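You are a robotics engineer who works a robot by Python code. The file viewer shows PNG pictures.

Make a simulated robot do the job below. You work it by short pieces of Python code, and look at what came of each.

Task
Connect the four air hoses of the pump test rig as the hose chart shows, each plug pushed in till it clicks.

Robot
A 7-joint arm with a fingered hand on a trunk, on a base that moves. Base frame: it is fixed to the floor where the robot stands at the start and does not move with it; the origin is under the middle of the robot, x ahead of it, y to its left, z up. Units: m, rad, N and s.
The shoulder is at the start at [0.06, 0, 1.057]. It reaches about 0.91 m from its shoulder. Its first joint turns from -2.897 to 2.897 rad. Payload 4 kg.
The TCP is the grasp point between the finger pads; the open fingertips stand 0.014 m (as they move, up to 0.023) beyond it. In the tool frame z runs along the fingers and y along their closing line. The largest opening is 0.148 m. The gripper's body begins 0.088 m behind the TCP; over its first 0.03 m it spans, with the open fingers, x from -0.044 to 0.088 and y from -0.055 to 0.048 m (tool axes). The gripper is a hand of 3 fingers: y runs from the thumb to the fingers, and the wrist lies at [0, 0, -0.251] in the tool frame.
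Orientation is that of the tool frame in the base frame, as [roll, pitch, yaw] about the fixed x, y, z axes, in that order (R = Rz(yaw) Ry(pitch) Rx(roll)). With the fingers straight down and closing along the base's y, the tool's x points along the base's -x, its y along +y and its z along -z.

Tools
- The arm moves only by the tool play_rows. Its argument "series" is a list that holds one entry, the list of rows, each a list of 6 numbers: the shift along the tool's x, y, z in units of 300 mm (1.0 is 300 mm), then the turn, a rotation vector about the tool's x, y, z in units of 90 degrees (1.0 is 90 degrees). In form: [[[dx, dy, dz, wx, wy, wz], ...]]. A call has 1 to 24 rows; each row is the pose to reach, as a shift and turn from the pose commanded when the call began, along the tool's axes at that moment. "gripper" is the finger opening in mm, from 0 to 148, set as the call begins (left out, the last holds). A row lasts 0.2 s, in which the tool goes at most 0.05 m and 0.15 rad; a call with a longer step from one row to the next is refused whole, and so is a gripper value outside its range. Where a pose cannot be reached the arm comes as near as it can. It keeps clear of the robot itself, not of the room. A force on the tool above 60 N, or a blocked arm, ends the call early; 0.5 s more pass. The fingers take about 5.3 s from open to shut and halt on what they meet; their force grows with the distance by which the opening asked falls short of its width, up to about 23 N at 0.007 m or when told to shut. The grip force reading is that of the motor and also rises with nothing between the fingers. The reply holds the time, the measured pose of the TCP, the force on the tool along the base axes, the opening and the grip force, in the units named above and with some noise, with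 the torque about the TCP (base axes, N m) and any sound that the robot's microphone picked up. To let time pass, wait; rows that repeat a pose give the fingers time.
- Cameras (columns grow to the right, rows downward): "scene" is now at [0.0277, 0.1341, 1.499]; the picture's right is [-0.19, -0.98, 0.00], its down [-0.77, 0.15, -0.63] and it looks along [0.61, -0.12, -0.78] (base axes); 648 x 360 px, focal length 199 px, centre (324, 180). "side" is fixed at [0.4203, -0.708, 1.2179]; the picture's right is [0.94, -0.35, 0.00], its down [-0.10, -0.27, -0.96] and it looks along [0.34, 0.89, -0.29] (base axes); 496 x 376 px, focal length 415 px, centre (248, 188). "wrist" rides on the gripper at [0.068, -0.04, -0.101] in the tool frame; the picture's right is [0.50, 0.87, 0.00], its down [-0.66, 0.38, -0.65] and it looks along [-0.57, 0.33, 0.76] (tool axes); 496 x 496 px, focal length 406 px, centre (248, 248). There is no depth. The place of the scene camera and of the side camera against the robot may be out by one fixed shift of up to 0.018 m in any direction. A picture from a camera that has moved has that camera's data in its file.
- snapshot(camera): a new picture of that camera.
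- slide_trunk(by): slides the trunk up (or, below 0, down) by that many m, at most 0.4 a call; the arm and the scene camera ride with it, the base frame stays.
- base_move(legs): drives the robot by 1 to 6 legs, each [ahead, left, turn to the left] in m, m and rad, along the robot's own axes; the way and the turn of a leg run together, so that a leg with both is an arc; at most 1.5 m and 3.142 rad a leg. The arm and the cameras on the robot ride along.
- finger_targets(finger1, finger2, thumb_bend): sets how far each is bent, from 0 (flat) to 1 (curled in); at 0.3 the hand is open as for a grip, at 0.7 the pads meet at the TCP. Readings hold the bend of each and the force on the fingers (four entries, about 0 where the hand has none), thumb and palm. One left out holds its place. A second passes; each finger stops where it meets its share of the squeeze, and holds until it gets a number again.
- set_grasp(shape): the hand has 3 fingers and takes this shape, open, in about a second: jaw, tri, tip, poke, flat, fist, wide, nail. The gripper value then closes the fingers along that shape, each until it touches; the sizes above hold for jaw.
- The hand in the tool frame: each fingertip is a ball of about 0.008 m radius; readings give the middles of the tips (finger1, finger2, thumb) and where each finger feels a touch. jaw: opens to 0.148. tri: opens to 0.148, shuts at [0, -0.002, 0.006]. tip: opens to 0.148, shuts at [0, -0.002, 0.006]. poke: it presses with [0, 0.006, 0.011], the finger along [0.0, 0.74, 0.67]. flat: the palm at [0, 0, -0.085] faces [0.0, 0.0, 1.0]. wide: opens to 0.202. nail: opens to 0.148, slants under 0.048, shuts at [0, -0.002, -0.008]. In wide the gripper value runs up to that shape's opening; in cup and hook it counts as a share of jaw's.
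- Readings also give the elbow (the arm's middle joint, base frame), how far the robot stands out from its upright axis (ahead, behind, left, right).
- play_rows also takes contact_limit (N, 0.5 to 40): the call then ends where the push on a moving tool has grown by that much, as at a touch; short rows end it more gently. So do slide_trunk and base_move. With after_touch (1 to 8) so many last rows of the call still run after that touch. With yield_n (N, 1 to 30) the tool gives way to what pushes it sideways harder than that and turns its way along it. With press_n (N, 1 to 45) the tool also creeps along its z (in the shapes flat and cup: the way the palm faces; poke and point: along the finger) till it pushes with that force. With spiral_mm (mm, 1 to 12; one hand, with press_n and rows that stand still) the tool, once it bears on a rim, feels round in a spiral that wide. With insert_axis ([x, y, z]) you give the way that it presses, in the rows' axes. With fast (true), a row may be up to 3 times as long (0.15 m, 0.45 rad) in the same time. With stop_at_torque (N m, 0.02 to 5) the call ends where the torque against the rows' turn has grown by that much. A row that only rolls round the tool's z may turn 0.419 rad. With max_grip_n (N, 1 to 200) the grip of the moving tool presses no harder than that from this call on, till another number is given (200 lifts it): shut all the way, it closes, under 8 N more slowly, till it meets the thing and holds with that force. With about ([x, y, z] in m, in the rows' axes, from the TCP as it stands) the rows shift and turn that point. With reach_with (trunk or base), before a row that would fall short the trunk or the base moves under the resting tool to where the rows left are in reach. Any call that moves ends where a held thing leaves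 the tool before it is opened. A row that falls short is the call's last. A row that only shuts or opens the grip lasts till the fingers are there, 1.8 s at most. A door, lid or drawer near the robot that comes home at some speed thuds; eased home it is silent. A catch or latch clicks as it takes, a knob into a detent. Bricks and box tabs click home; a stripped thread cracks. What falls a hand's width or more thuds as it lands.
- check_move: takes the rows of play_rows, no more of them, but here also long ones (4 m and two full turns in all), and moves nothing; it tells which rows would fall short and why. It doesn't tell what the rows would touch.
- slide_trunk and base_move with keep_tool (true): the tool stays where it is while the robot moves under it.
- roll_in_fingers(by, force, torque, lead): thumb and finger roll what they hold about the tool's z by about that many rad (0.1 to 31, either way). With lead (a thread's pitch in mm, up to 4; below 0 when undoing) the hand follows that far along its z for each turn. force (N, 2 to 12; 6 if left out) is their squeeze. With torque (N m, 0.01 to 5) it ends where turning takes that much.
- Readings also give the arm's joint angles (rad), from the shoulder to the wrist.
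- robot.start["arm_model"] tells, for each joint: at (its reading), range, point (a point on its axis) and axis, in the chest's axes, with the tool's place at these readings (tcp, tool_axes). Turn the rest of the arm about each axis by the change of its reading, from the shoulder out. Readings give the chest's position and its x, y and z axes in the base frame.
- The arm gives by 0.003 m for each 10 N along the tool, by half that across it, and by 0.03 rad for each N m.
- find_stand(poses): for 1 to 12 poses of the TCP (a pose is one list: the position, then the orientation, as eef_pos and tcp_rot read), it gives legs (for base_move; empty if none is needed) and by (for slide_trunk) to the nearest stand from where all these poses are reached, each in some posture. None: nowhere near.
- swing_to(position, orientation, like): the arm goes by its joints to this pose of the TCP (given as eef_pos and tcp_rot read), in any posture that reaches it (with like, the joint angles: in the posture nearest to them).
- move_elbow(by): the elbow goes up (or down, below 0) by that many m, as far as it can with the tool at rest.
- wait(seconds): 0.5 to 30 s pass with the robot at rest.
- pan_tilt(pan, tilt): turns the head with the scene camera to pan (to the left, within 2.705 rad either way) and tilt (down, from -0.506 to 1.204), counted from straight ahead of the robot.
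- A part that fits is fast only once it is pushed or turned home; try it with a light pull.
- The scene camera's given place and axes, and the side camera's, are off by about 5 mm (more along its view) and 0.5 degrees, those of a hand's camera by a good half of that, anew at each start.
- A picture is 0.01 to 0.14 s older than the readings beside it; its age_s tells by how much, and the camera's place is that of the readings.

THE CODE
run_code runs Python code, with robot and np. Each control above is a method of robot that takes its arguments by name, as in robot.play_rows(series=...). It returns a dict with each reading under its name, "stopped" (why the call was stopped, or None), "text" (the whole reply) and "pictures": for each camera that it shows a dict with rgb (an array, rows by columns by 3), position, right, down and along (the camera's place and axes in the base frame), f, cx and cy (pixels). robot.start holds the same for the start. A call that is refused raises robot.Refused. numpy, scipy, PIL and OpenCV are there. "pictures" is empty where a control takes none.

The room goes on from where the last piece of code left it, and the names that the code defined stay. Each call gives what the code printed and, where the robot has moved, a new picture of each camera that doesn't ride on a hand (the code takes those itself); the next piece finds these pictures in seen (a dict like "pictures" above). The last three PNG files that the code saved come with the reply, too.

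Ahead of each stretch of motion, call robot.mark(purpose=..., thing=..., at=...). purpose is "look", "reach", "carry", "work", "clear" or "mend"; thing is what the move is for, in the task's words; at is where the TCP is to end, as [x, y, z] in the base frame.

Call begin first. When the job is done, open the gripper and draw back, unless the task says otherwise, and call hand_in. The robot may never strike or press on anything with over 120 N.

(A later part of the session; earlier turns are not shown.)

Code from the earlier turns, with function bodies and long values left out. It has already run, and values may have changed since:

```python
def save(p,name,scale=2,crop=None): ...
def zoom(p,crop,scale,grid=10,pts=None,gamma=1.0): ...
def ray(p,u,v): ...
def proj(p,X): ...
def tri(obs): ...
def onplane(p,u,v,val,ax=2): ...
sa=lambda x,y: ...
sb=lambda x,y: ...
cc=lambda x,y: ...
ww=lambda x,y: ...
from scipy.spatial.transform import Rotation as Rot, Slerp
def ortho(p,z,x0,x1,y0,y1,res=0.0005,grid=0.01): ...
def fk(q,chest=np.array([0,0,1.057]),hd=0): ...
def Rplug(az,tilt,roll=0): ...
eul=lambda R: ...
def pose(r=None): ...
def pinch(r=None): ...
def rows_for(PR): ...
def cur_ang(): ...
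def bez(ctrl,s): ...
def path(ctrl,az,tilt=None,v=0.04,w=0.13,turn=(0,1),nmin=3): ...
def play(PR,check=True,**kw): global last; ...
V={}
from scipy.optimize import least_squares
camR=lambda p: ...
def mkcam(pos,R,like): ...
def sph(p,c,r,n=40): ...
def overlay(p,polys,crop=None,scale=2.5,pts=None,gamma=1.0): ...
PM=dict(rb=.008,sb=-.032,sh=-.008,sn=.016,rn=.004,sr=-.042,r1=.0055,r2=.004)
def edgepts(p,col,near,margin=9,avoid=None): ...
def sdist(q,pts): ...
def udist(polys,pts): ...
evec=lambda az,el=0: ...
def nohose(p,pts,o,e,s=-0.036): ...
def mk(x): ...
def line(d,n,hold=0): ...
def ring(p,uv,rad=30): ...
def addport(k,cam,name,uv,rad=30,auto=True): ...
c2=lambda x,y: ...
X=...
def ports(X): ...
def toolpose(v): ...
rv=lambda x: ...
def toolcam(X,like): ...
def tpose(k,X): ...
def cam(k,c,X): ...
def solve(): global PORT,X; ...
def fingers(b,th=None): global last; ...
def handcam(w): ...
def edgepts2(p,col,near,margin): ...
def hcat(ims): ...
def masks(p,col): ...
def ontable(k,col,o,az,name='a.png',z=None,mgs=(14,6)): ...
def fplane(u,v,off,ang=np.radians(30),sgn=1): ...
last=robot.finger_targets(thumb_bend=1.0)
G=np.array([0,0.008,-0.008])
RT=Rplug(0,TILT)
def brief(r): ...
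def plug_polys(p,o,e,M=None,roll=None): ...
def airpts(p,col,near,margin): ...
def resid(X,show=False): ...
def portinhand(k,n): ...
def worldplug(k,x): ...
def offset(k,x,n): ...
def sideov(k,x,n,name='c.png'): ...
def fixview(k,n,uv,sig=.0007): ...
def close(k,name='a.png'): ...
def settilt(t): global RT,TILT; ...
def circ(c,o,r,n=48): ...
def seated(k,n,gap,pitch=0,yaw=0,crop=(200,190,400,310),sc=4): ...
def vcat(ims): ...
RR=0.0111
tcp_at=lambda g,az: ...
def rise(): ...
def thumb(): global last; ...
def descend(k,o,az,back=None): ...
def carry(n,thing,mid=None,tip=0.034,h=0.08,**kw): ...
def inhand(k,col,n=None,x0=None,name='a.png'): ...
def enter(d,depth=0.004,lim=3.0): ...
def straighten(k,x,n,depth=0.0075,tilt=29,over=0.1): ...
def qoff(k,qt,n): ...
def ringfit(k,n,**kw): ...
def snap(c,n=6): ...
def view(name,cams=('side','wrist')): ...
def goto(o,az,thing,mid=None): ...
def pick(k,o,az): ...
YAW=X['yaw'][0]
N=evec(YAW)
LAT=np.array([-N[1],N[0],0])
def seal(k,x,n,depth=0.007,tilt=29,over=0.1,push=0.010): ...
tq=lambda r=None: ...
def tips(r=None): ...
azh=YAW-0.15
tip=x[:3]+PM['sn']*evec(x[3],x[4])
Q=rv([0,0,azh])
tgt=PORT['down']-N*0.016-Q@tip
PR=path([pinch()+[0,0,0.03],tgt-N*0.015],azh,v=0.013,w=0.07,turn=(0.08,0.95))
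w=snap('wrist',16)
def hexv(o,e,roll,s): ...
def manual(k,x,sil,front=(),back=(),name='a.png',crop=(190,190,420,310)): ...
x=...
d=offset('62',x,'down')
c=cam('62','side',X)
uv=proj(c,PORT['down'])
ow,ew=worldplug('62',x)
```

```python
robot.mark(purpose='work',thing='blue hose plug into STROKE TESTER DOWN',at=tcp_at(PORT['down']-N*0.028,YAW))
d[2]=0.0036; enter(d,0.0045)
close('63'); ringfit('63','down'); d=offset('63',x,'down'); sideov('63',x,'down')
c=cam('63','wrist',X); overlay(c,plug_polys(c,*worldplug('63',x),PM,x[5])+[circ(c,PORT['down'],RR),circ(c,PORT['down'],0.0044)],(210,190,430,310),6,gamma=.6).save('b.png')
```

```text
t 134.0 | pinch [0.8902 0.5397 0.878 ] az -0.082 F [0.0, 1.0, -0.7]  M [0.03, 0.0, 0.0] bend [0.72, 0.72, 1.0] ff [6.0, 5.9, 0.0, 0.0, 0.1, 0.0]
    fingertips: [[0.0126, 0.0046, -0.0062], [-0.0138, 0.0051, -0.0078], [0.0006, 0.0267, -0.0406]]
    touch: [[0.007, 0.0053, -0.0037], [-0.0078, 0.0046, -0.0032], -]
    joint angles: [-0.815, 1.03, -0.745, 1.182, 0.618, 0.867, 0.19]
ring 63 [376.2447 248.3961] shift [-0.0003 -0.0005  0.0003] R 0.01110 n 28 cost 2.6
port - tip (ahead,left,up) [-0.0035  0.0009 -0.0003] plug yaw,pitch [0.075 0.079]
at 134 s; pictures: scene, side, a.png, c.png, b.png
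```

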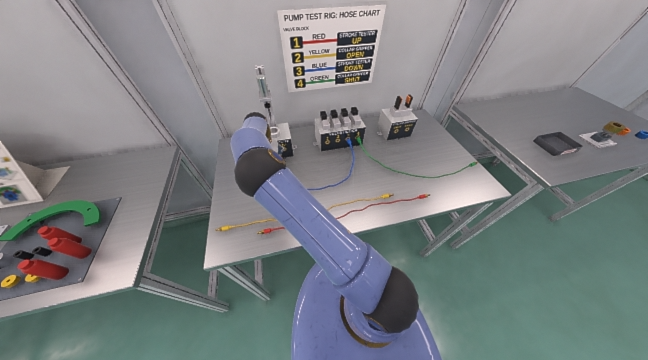

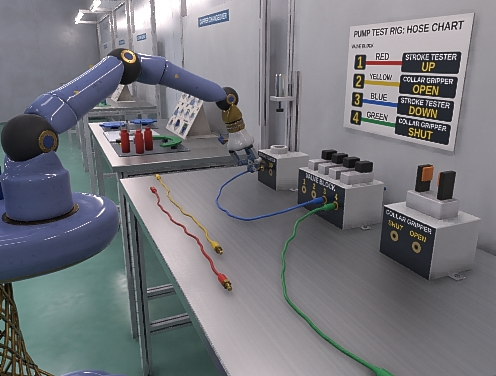

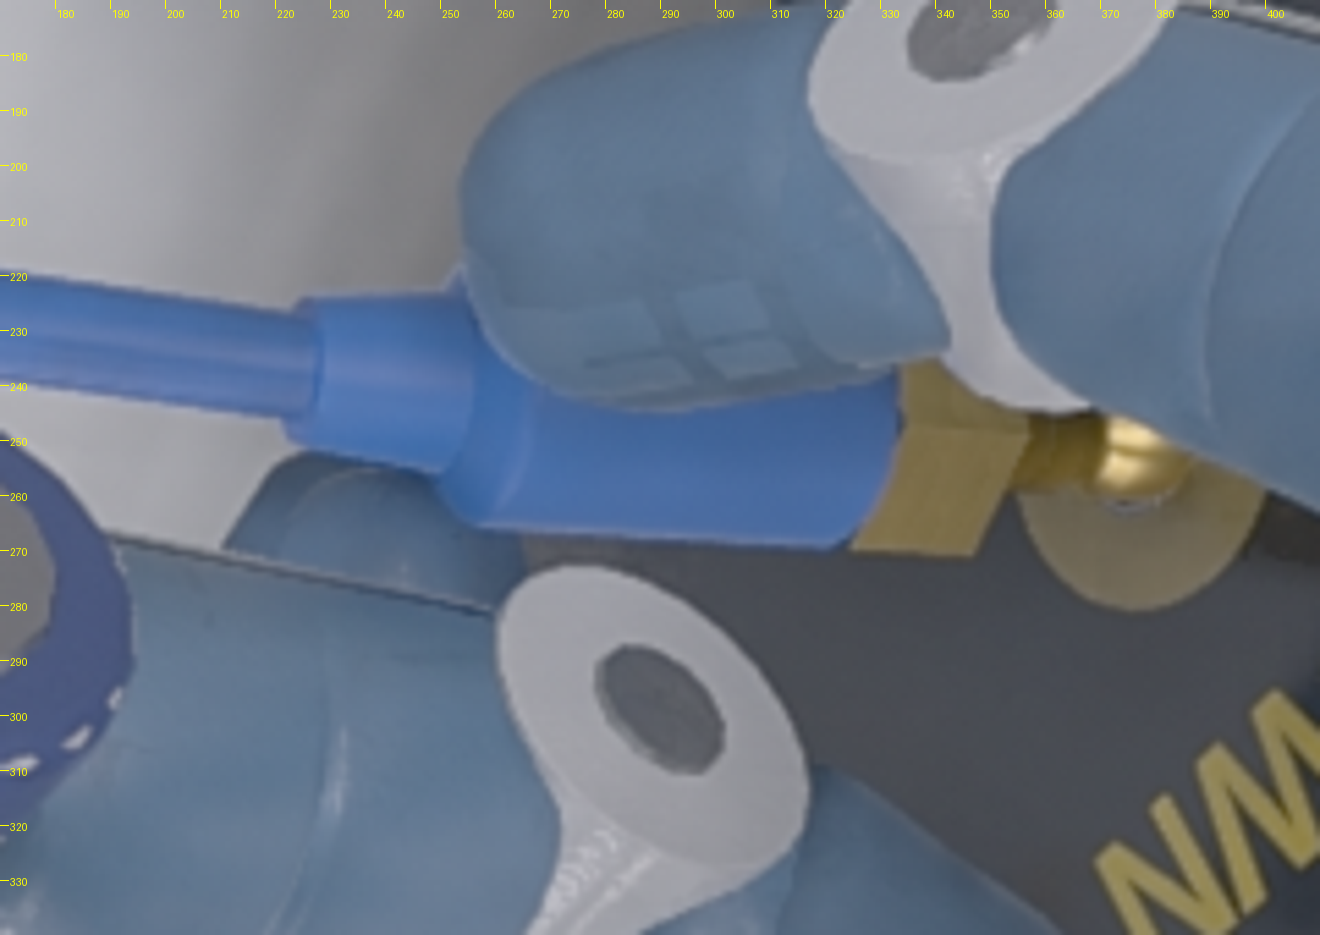

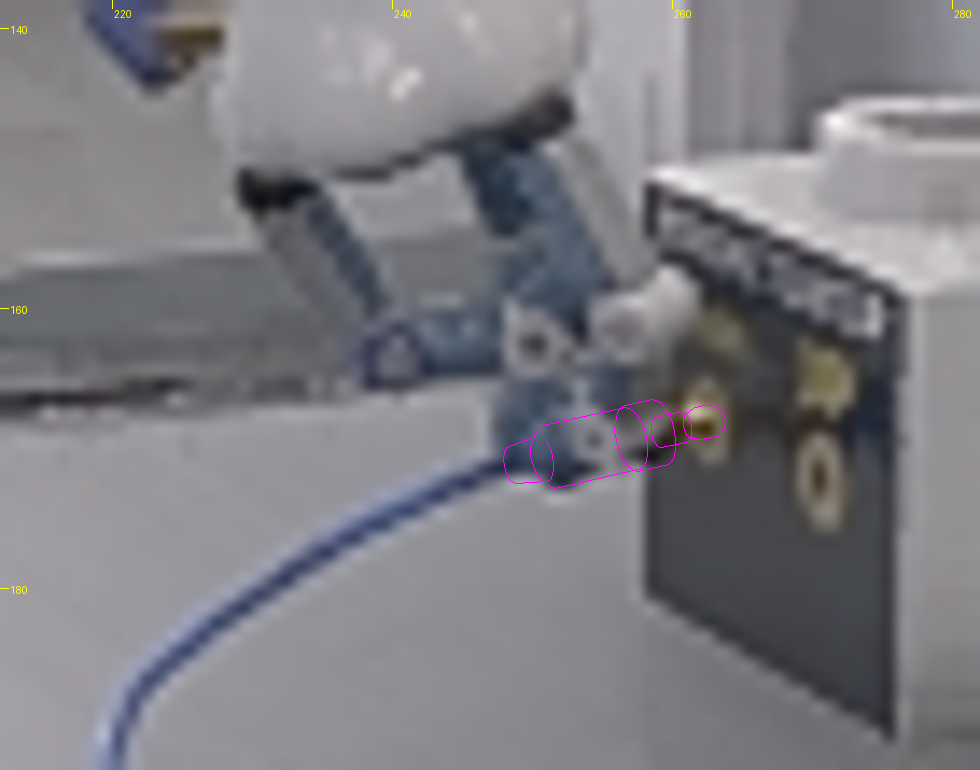

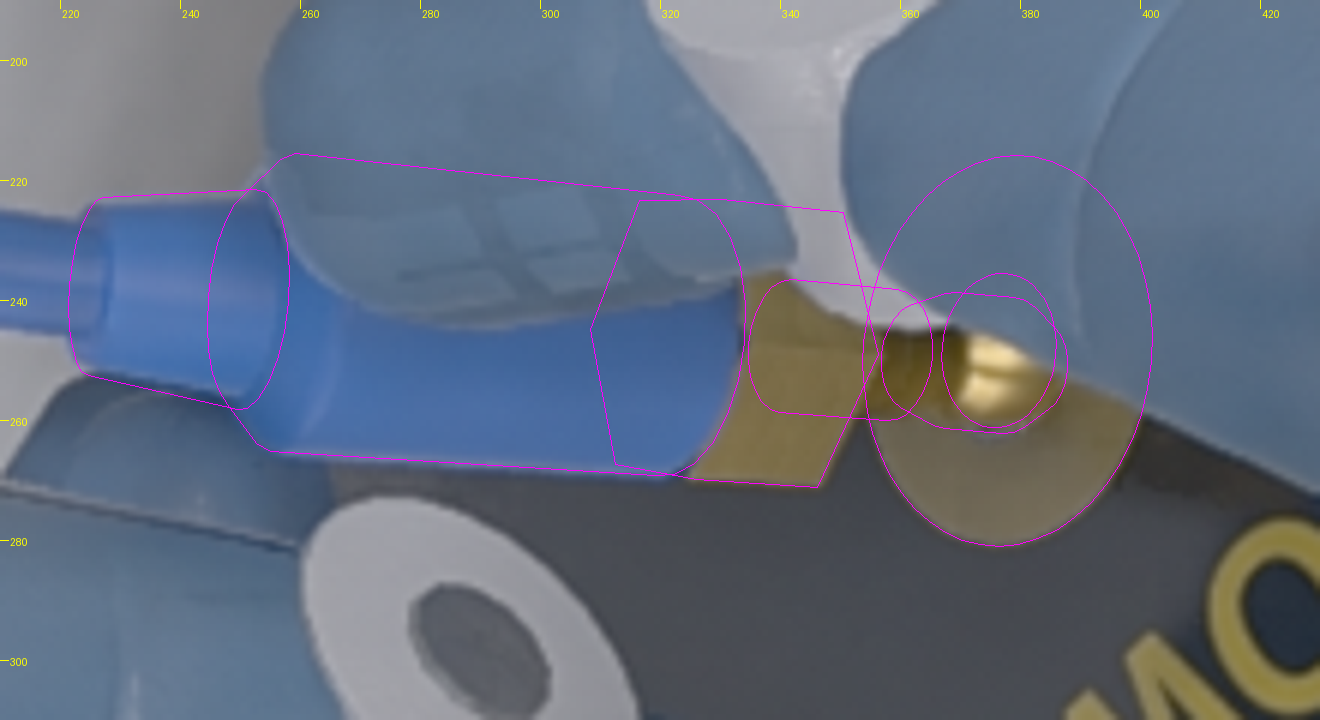

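```python
def seal2(k,x,n,depth=0.007,tilt=29,push=0.011,lim=10):
    mid=((np.array(V[k]['r']['fingertips'])[:2]-G)@RT.T).mean(0); e=evec(x[3],x[4]); s=(mid[0]-x[0])/e[0]; q=x[:3]+e*s; L=PM['sn']-s
    qt=RT.T@q+G; p,R=tpose(k,X); q0=p+R@qt; dq=PORT[n]-N*(L-depth)-q0; print('L %.4f move'%L,[round(float(z),4) for z in (dq@N,dq@LAT,dq[2])])
    p,R0=pose(); c=p+R0@qt; w=Rot.from_matrix(Rplug(YAW,np.radians(tilt))@R.T).as_rotvec(); PR=[]; dn=N*(dq@N); dl=dq-dn
    for f,u,t,a in ((.4,.1,0,0),(.8,.4,0,0),(1,.8,.1,.05),(1,1,.3,.18),(1,1,.55,.35),(1,1,.8,.52),(1,1,1,.7),(1,1,1,.87),(1,1,1,1),(1,1,1,1)):
        Q=rv(w*t)@R0; PR.append((c+dn*f+dl*u+N*push*a-Q@qt,Q))
    play(PR,check=False,contact_limit=lim); settilt(tilt); return qt,L
qt,L=seal2('63',x,'down')
close('64'); ringfit('64','down'); qoff('64',qt,'down'); qoff('64',tq(),'down')
vcat([seated('64','down',g_,crop=(170,190,400,310),sc=4) for g_ in (0.006,0.009)]).save('b.png')
```

```text
L 0.0484 move [0.0032, 0.0045, 0.0035]
t 136.2 | pinch [0.9004 0.5452 0.8817] az 0.070 F [-4.0, -0.7, -0.9]  M [-0.03, -0.03, -0.02] bend [0.72, 0.72, 1.0] ff [6.6, 7.2, 0.0, 0.0, 0.0, 0.0]
    fingertips: [[0.0133, 0.002, -0.0065], [-0.0139, 0.0022, -0.0074], [0.0006, 0.0267, -0.0406]]
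    touch: [[0.0076, 0.0027, -0.0024], [-0.0083, 0.0031, -0.0007], -]
    joint angles: [-0.855, 0.948, -0.695, 1.382, 0.665, 0.539, -0.035]
ring 64 [319.0902 242.6023] shift [0.0006 0.0006 0.0008] R 0.01110 n 26 cost 3.8
port - pinch point [ 0.0316 -0.0001 -0.0003]
port - pinch point [ 0.0318 -0.0013 -0.0001]
at 136 s; pictures: scene, side, a.png, b.png
```

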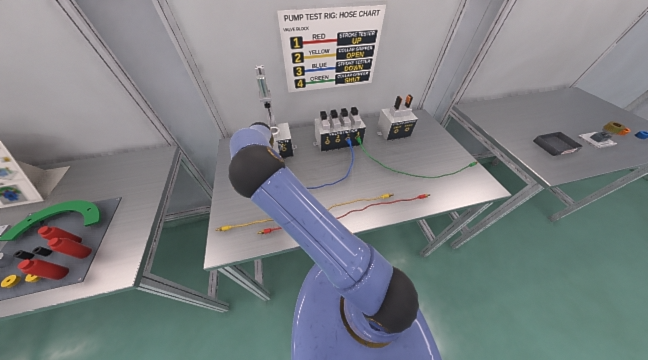

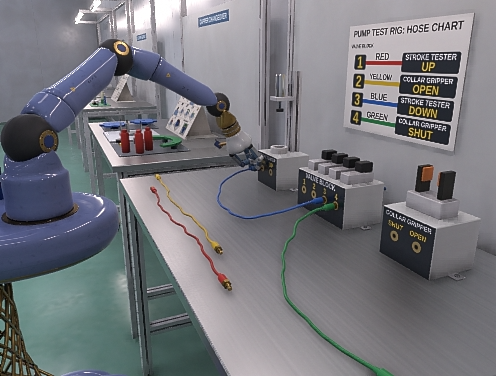

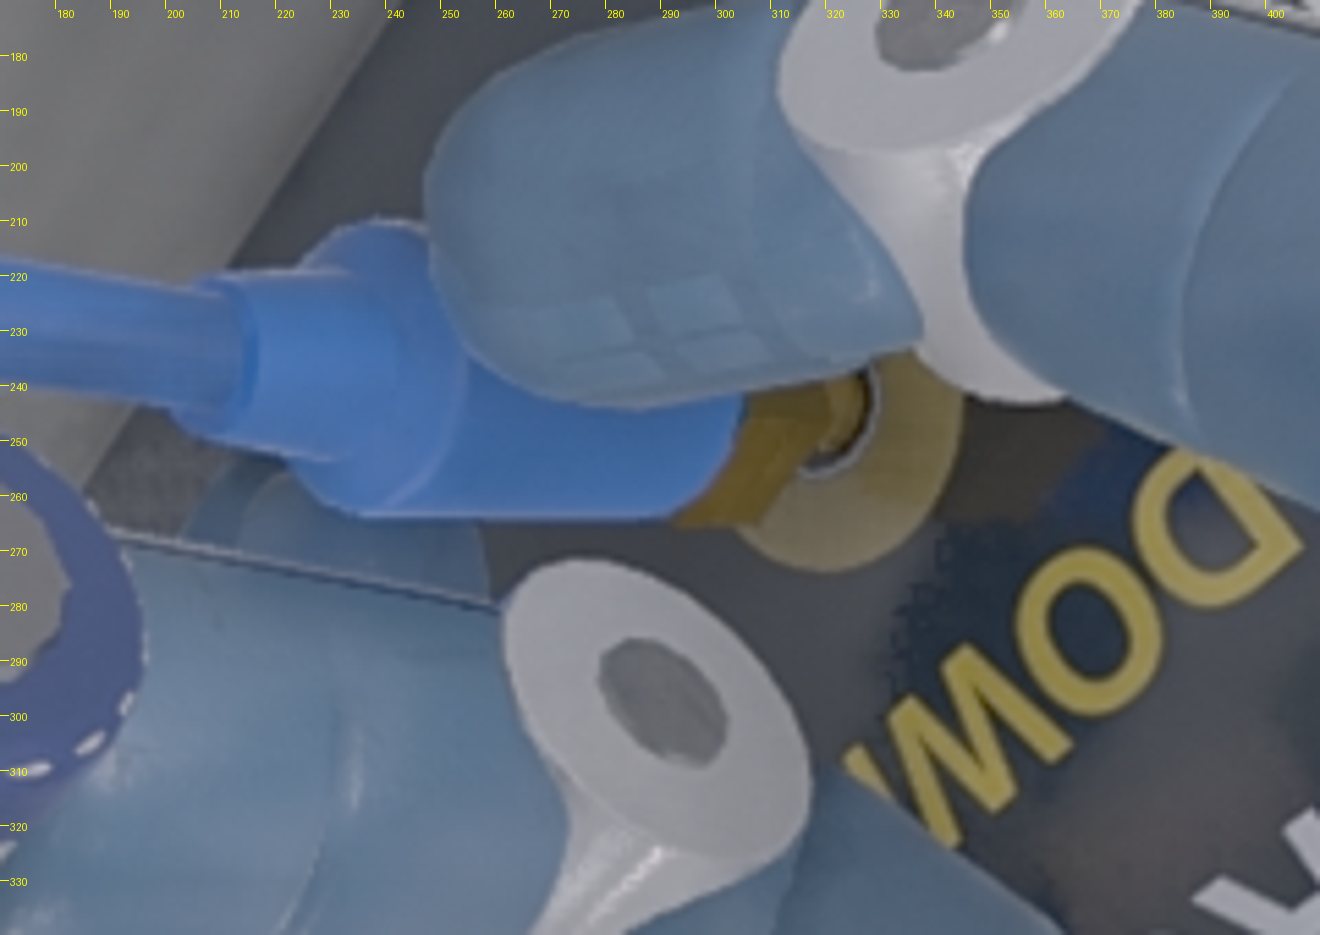

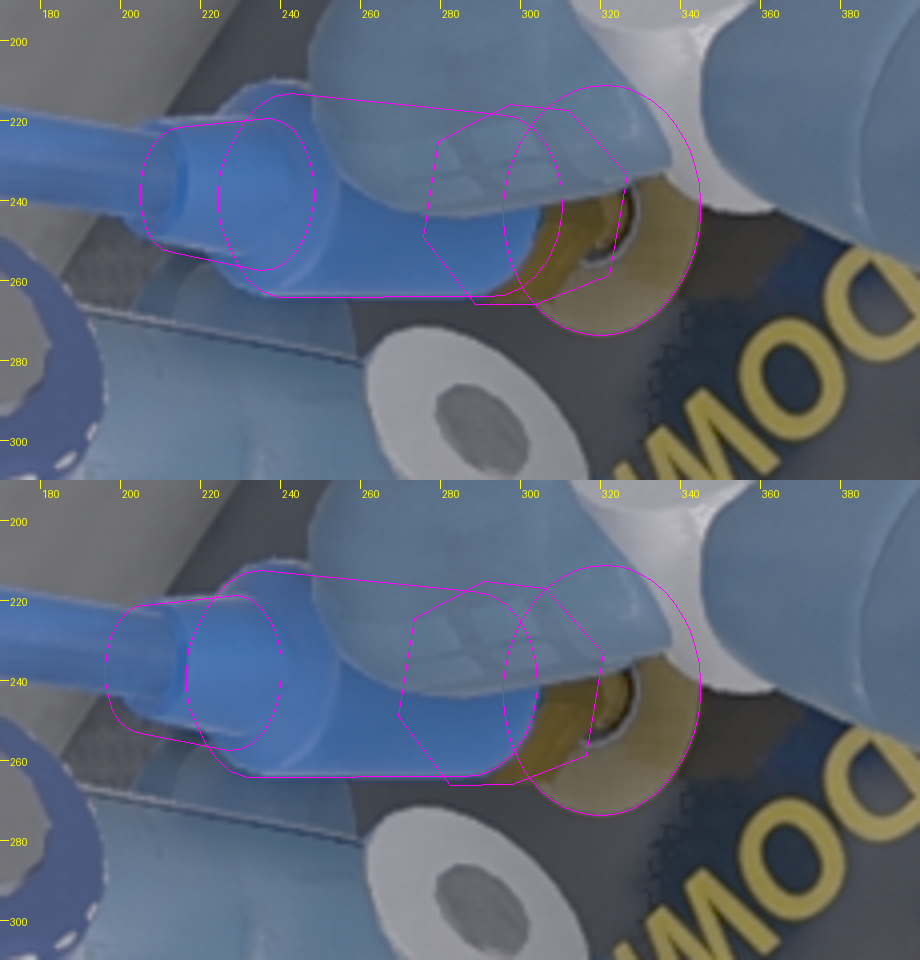

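```python
play(line(-N*0.0025+[0,0,0.001],2),check=False,max_grip_n=1)
fingers(0.63)
close('65'); ringfit('65','down'); sideov('65',None,'down')
vcat([seated('65','down',0.009,pitch=a,crop=(170,190,400,310),sc=4) for a in (0.05,0.12)]).save('b.png')
```

```text
t 137.0 | pinch [0.8989 0.5458 0.8837] az 0.068 F [-1.0, -0.2, -0.8]  M [0.0, 0.01, 0.02] bend [0.72, 0.72, 1.0] ff [2.8, 3.6, 0.0, 0.1, 0.0, 0.1]
    fingertips: [[0.0127, 0.0034, -0.0063], [-0.0148, 0.0035, -0.0069], [0.0006, 0.0267, -0.0406]]
    touch: [[0.0073, 0.0024, -0.0045], [-0.0082, 0.0032, -0.0011], -]
    joint angles: [-0.859, 0.944, -0.696, 1.386, 0.663, 0.539, -0.033]
t 138.3 | pinch [0.8989 0.5456 0.8838] az 0.068 F [-0.7, 0.3, -0.3] [-0.3, -0.28, -0.38] M [-0.01, 0.0, -0.02] bend [0.71, 0.7, 1.0] ff [0.0, 0.4, 0.1, 0.1, 0.0, 0.1]
    fingertips: [[0.0128, 0.0061, -0.0045], [-0.0147, 0.0072, -0.0062], [0.0, 0.0266, -0.0416]]
    touch: [-, [-0.0089, 0.0089, 0.0034], -]
    joint angles: [-0.859, 0.946, -0.696, 1.386, 0.663, 0.539, -0.033]
grip 0.2 0.0289
ring 65 [319.5052 241.695 ] shift [ 0.0003  0.0004 -0.    ] R 0.01110 n 29 cost 2.2
at 138 s; pictures: scene, side, a.png, c.png, b.png
```

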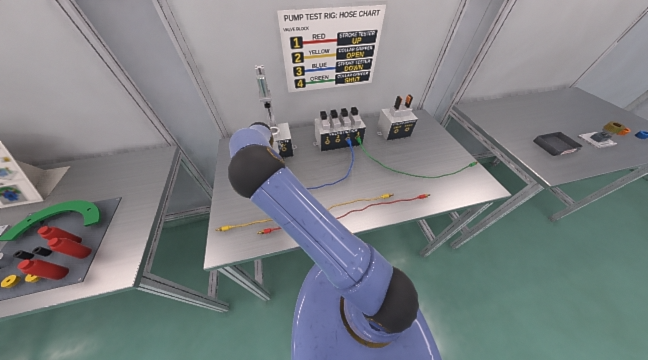

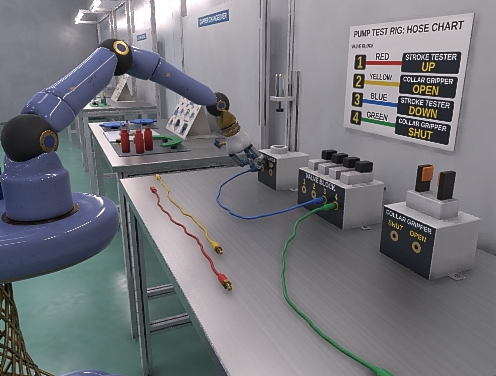

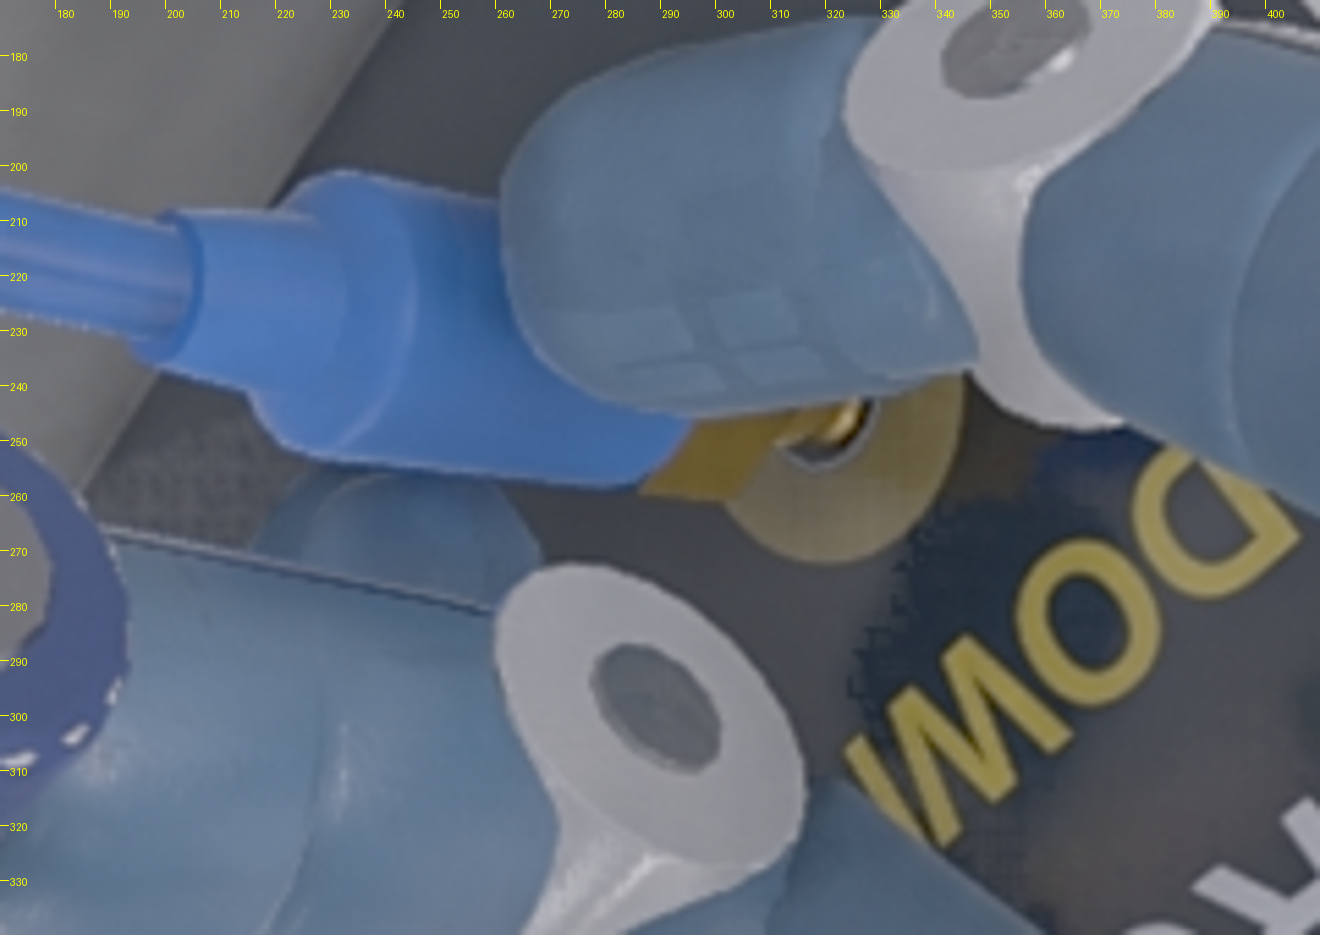

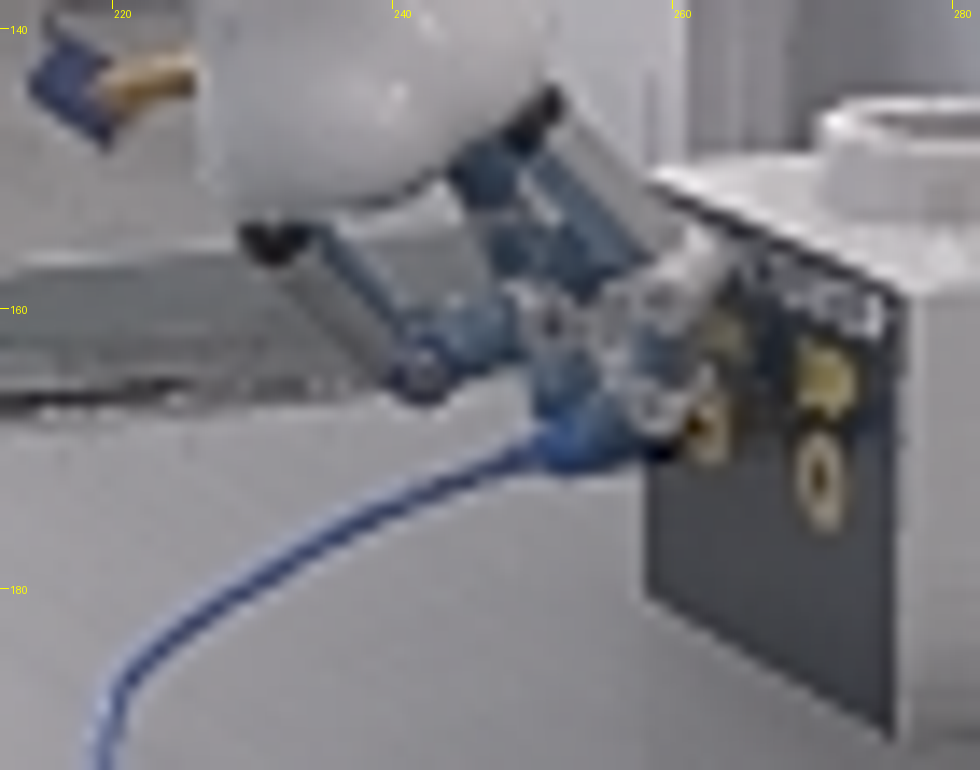

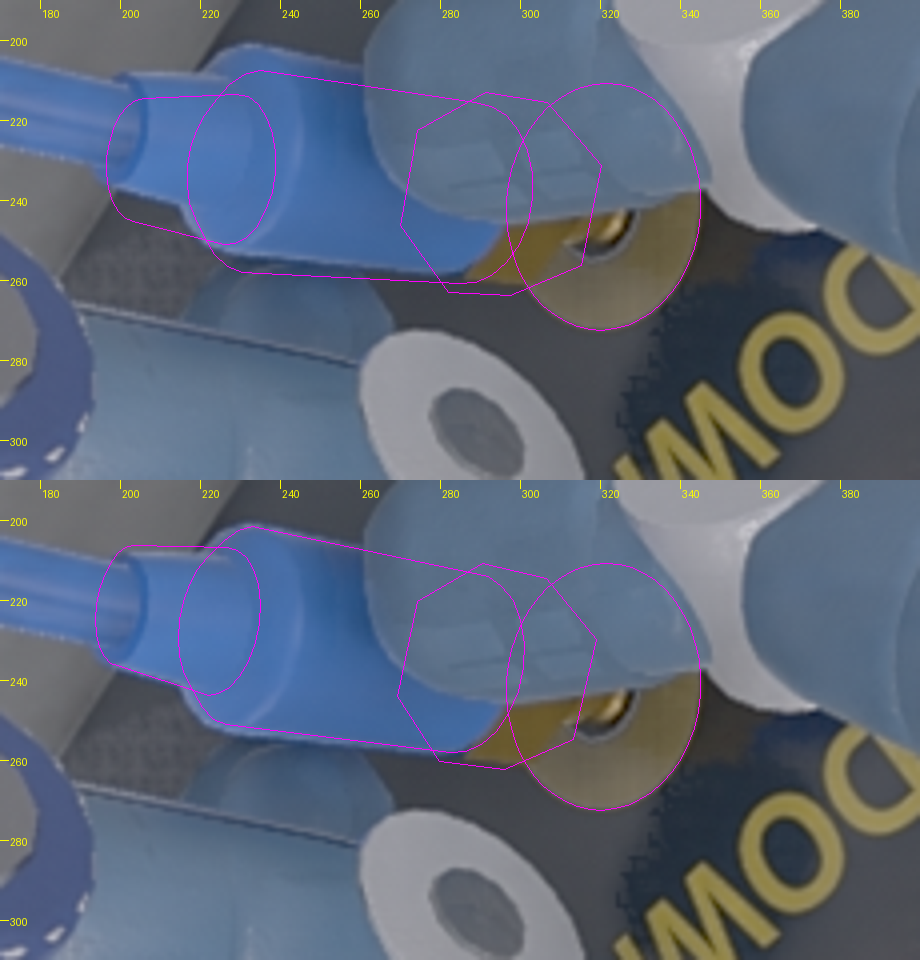

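```python
p,R=pose(); Z=np.array([0,0,1.])
play([(p-N*b-Z*h,R) for b,h in ((0.004,0),(0.0095,0.001),(0.014,0.004),(0.0155,0.009),(0.0155,0.012))],check=False,max_grip_n=200)
close('66'); ringfit('66','down'); qoff('66',np.array(last['fingertips'])[:2].mean(0),'down')
vcat([seated('66','down',0.010,pitch=a,crop=(170,190,400,310),sc=4) for a in (0.10,0.15)]).save('b.png')
```

```text
t 139.8 | pinch [0.8852 0.5442 0.871 ] az 0.065 F [0.4, 0.1, -0.6]  M [0.01, 0.0, -0.04] bend [0.62, 0.62, 1.0] ff [0.0, 0.0, 0.0, 0.1, 0.0, 0.1]
    fingertips: [[0.0181, 0.0106, 0.0062], [-0.0193, 0.0112, 0.0061], [0.0, 0.0264, -0.0408]]
    joint angles: [-0.876, 0.923, -0.674, 1.47, 0.674, 0.471, -0.051]
ring 66 [365.0308 267.9456] shift [ 0.0002  0.0002 -0.0001] R 0.01110 n 54 cost 7.9
port - pinch point [ 0.0374 -0.0008  0.0149]
at 140 s; pictures: scene, side, a.png, b.png
```

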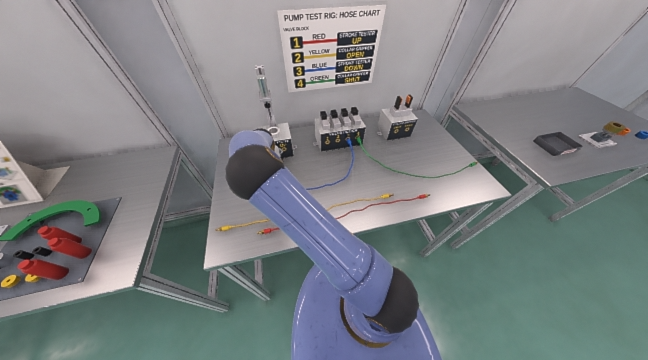

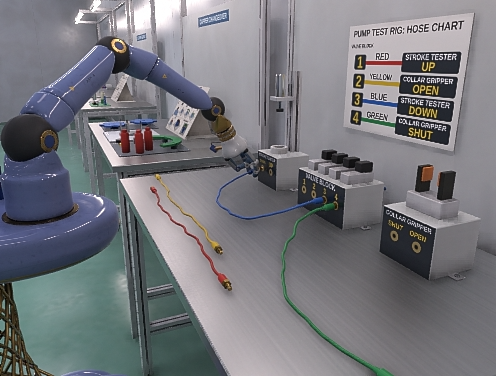

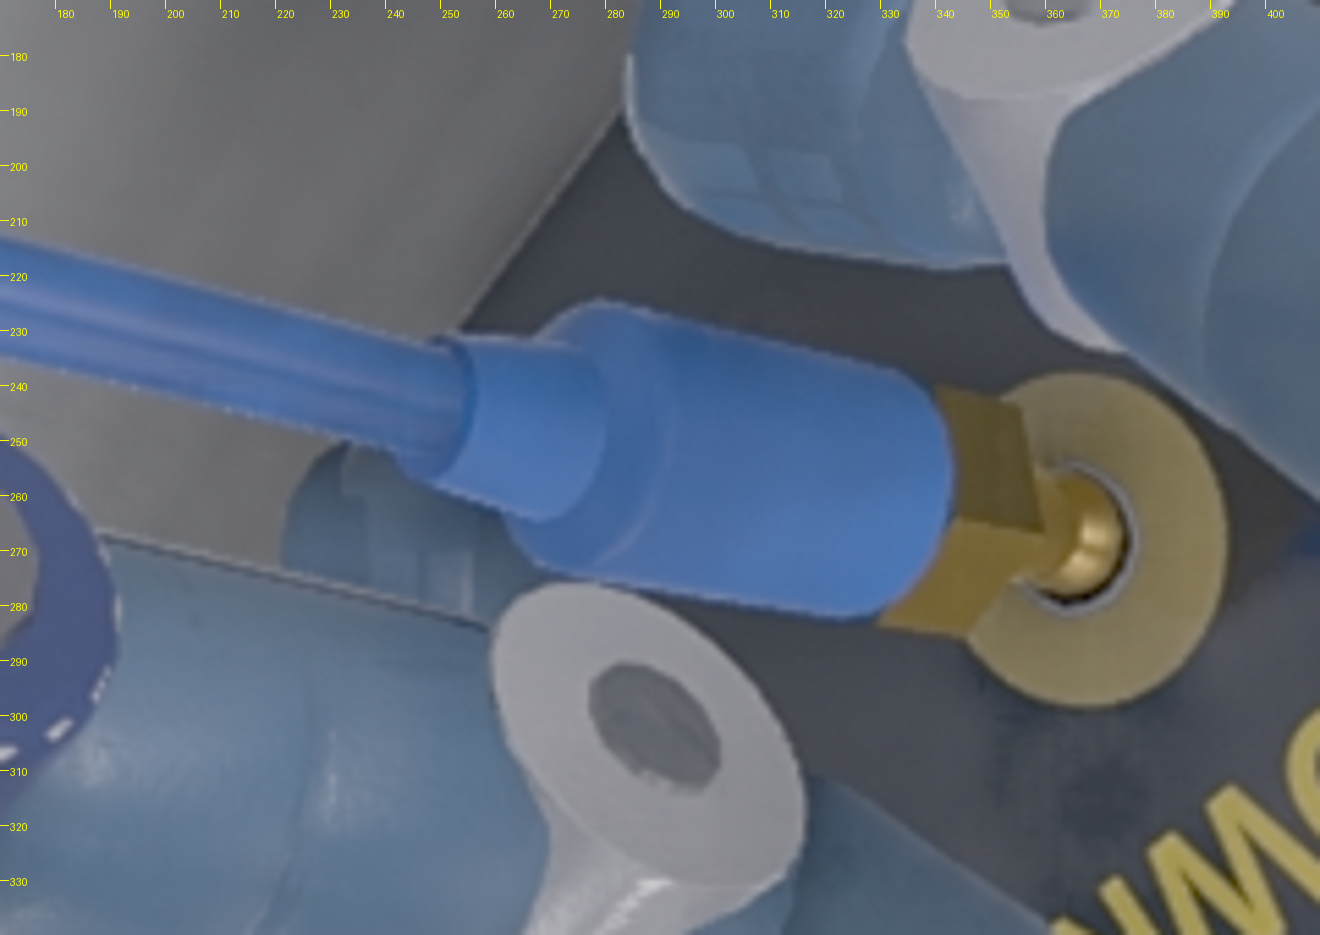

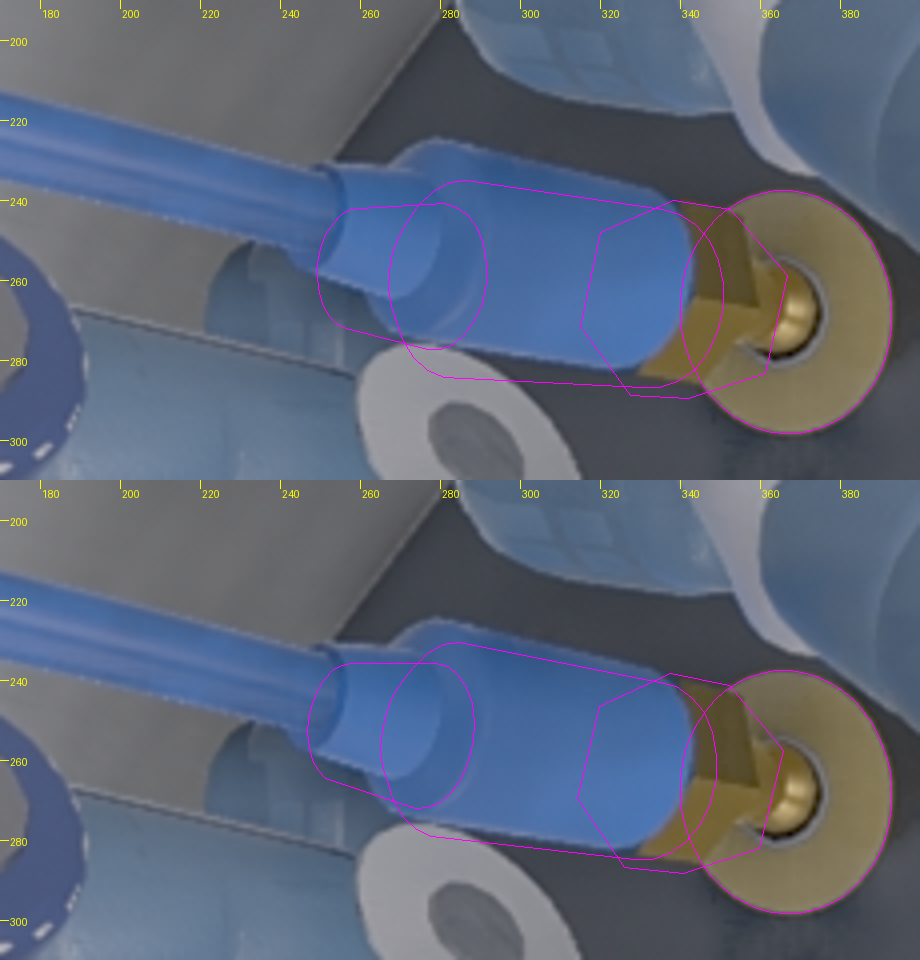

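```python
def inport(k,n,sil,front=(),back=(),x0=(0.011,0,0.15,-0.25)):
    c=cam(k,'wrist',X); sil=np.array(sil,float)
    def oe(y): e=evec(YAW+y[1],y[2]); return PORT[n]+N*(0.013-y[0])-e*0.013,e
    def f(y):
        o,e=oe(y); r=[udist(plug_polys(c,o,e,PM,y[3]),sil)/.7]
        for L,s in ((front,0),(back,PM['sh'])):
            uv=proj(c,hexv(o,e,y[3],s))
            for a in L: dd=uv-a; r.append(dd[np.argmin((dd**2).sum(1))]/.7)
        return np.concatenate(r)
    s=least_squares(f,x0,x_scale=[.001,.02,.02,.2],max_nfev=10); print('gap,yaw,pitch,roll',s.x,'cost %.1f'%s.cost); return oe(s.x)
ow,ew=inport('66','down',[(280.9,224.5),(306.4,230.5),(331.8,236.9),(269.1,273.6),(297.3,278.5),(323.6,282.5),(250,231.1),(266.4,231.8),(244.5,257.3),(259.1,262.7)],[(355.5,243.5),(359.6,266.7),(345.6,286)],[(340.4,240),(342.7,264.4),(329.6,283.6)])
JT=np.array([0,0.004,0.0075]); p,R=tpose('66',X); d=ow-0.0395*ew-Z*0.001-(p+R@JT); print(d@N,d@LAT,d[2])
assert np.linalg.norm(d-(-N*0.0082+Z*0.0089))<0.005
play(line(d,2),check=False); fingers(0.70)
close('67'); ringfit('67','down'); qoff('67',np.array(last['fingertips'])[:2].mean(0),'down')
```

```text
gap,yaw,pitch,roll [ 0.0123 -0.0019  0.1905 -0.1743] cost 19.7
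-0.008028998756604816 -0.0013326682184992378 0.0084862751060647
t 140.6 | pinch [0.8766 0.5422 0.8791] az 0.067 F [0.3, 0.1, -0.6]  M [-0.03, 0.02, 0.02] bend [0.63, 0.63, 1.0] ff [0.0, 0.0, 0.0, 0.1, 0.0, 0.1]
    fingertips: [[0.0183, 0.0112, 0.0064], [-0.0193, 0.0112, 0.0061], [-0.0007, 0.0283, -0.0393]]
    joint angles: [-0.895, 0.892, -0.682, 1.504, 0.663, 0.469, -0.051]
t 141.8 | pinch [0.8769 0.5421 0.8786] az 0.067 F [0.3, 0.1, 0.3] [-0.05, -0.11, 0.04] M [-0.02, 0.0, 0.03] bend [0.68, 0.67, 1.0] ff [6.0, 6.3, 0.0, 0.1, 0.0, 0.1]
    fingertips: [[0.0092, 0.0038, 0.0083], [-0.01, 0.0043, 0.0084], [0.0008, 0.0284, -0.0392]]
    touch: [[0.0043, 0.0057, 0.0085], [-0.0049, 0.005, 0.0079], -]
    joint angles: [-0.895, 0.894, -0.682, 1.503, 0.663, 0.469, -0.049]
grip 6.3 0.0398
ring 67 [365.1369 251.5327] shift [0.0003 0.001  0.    ] R 0.01110 n 3 cost 1.1
port - pinch point [ 0.0503 -0.001   0.0122]
at 142 s; pictures: scene, side, a.png
```

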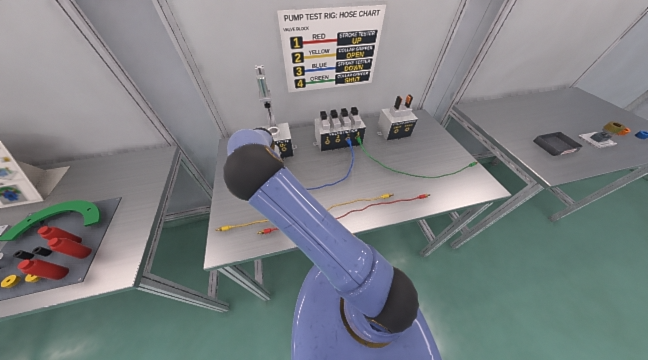

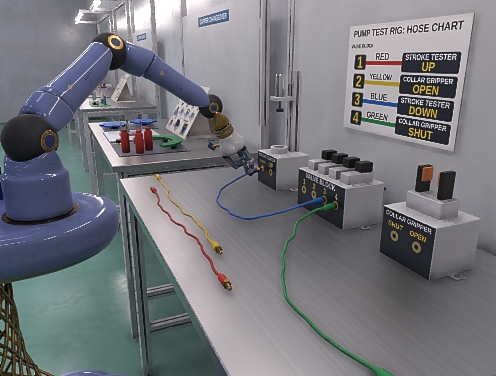

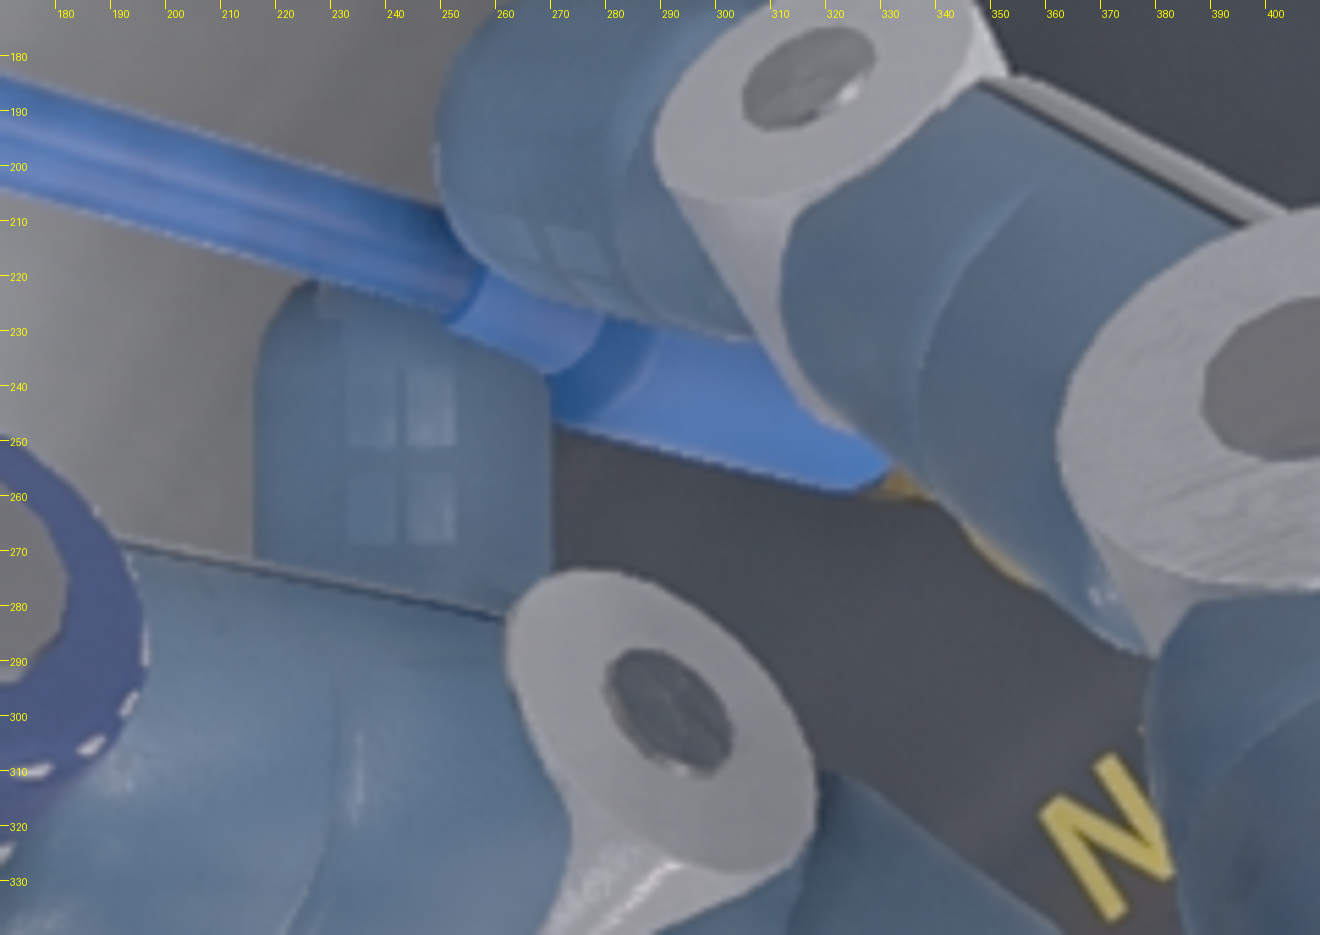

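```python
def home(up,lat,dist,lim=26):
    p,R=pose(); dl=Z*up+LAT*lat; ss=[0.0008,0.002,0.004,0.007]+list(np.linspace(0.007,dist,8)[1:])+[dist]*2; us=[.25,.6,.9]+[1]*20
    play([(p+N*s+dl*u,R) for s,u in zip(ss,us)],check=False,contact_limit=lim)
tm=lambda:np.array(last['fingertips'])[:2].mean(0)
home(0.0118,-0.0003,0.027)
close('68'); X['n68']=np.zeros(6); qoff('68',tm(),'down'); seated('68','down',0.001,crop=(170,170,400,310),sc=5).save('b.png')
```

```text
t 144.6 | pinch [0.8951 0.545  0.8926] az 0.065 F [-20.4, -3.7, 1.8] [-19.77, -3.61, 1.71] M [-0.06, 0.11, -0.01] bend [0.7, 0.7, 1.0] ff [11.4, 14.0, 0.0, 0.1, 0.0, 0.1]
    fingertips: [[0.0092, -0.0004, 0.0059], [-0.0102, -0.0023, 0.0057], [0.0004, 0.0268, -0.0401]]
    touch: [[0.0063, 0.0023, 0.0082], [-0.0066, 0.0018, 0.0086], -]
    joint angles: [-0.857, 0.932, -0.696, 1.384, 0.644, 0.559, -0.019]
    heard: snap
port - pinch point [ 0.0373 -0.001  -0.0007]
at 145 s; pictures: scene, side, a.png, b.png
```

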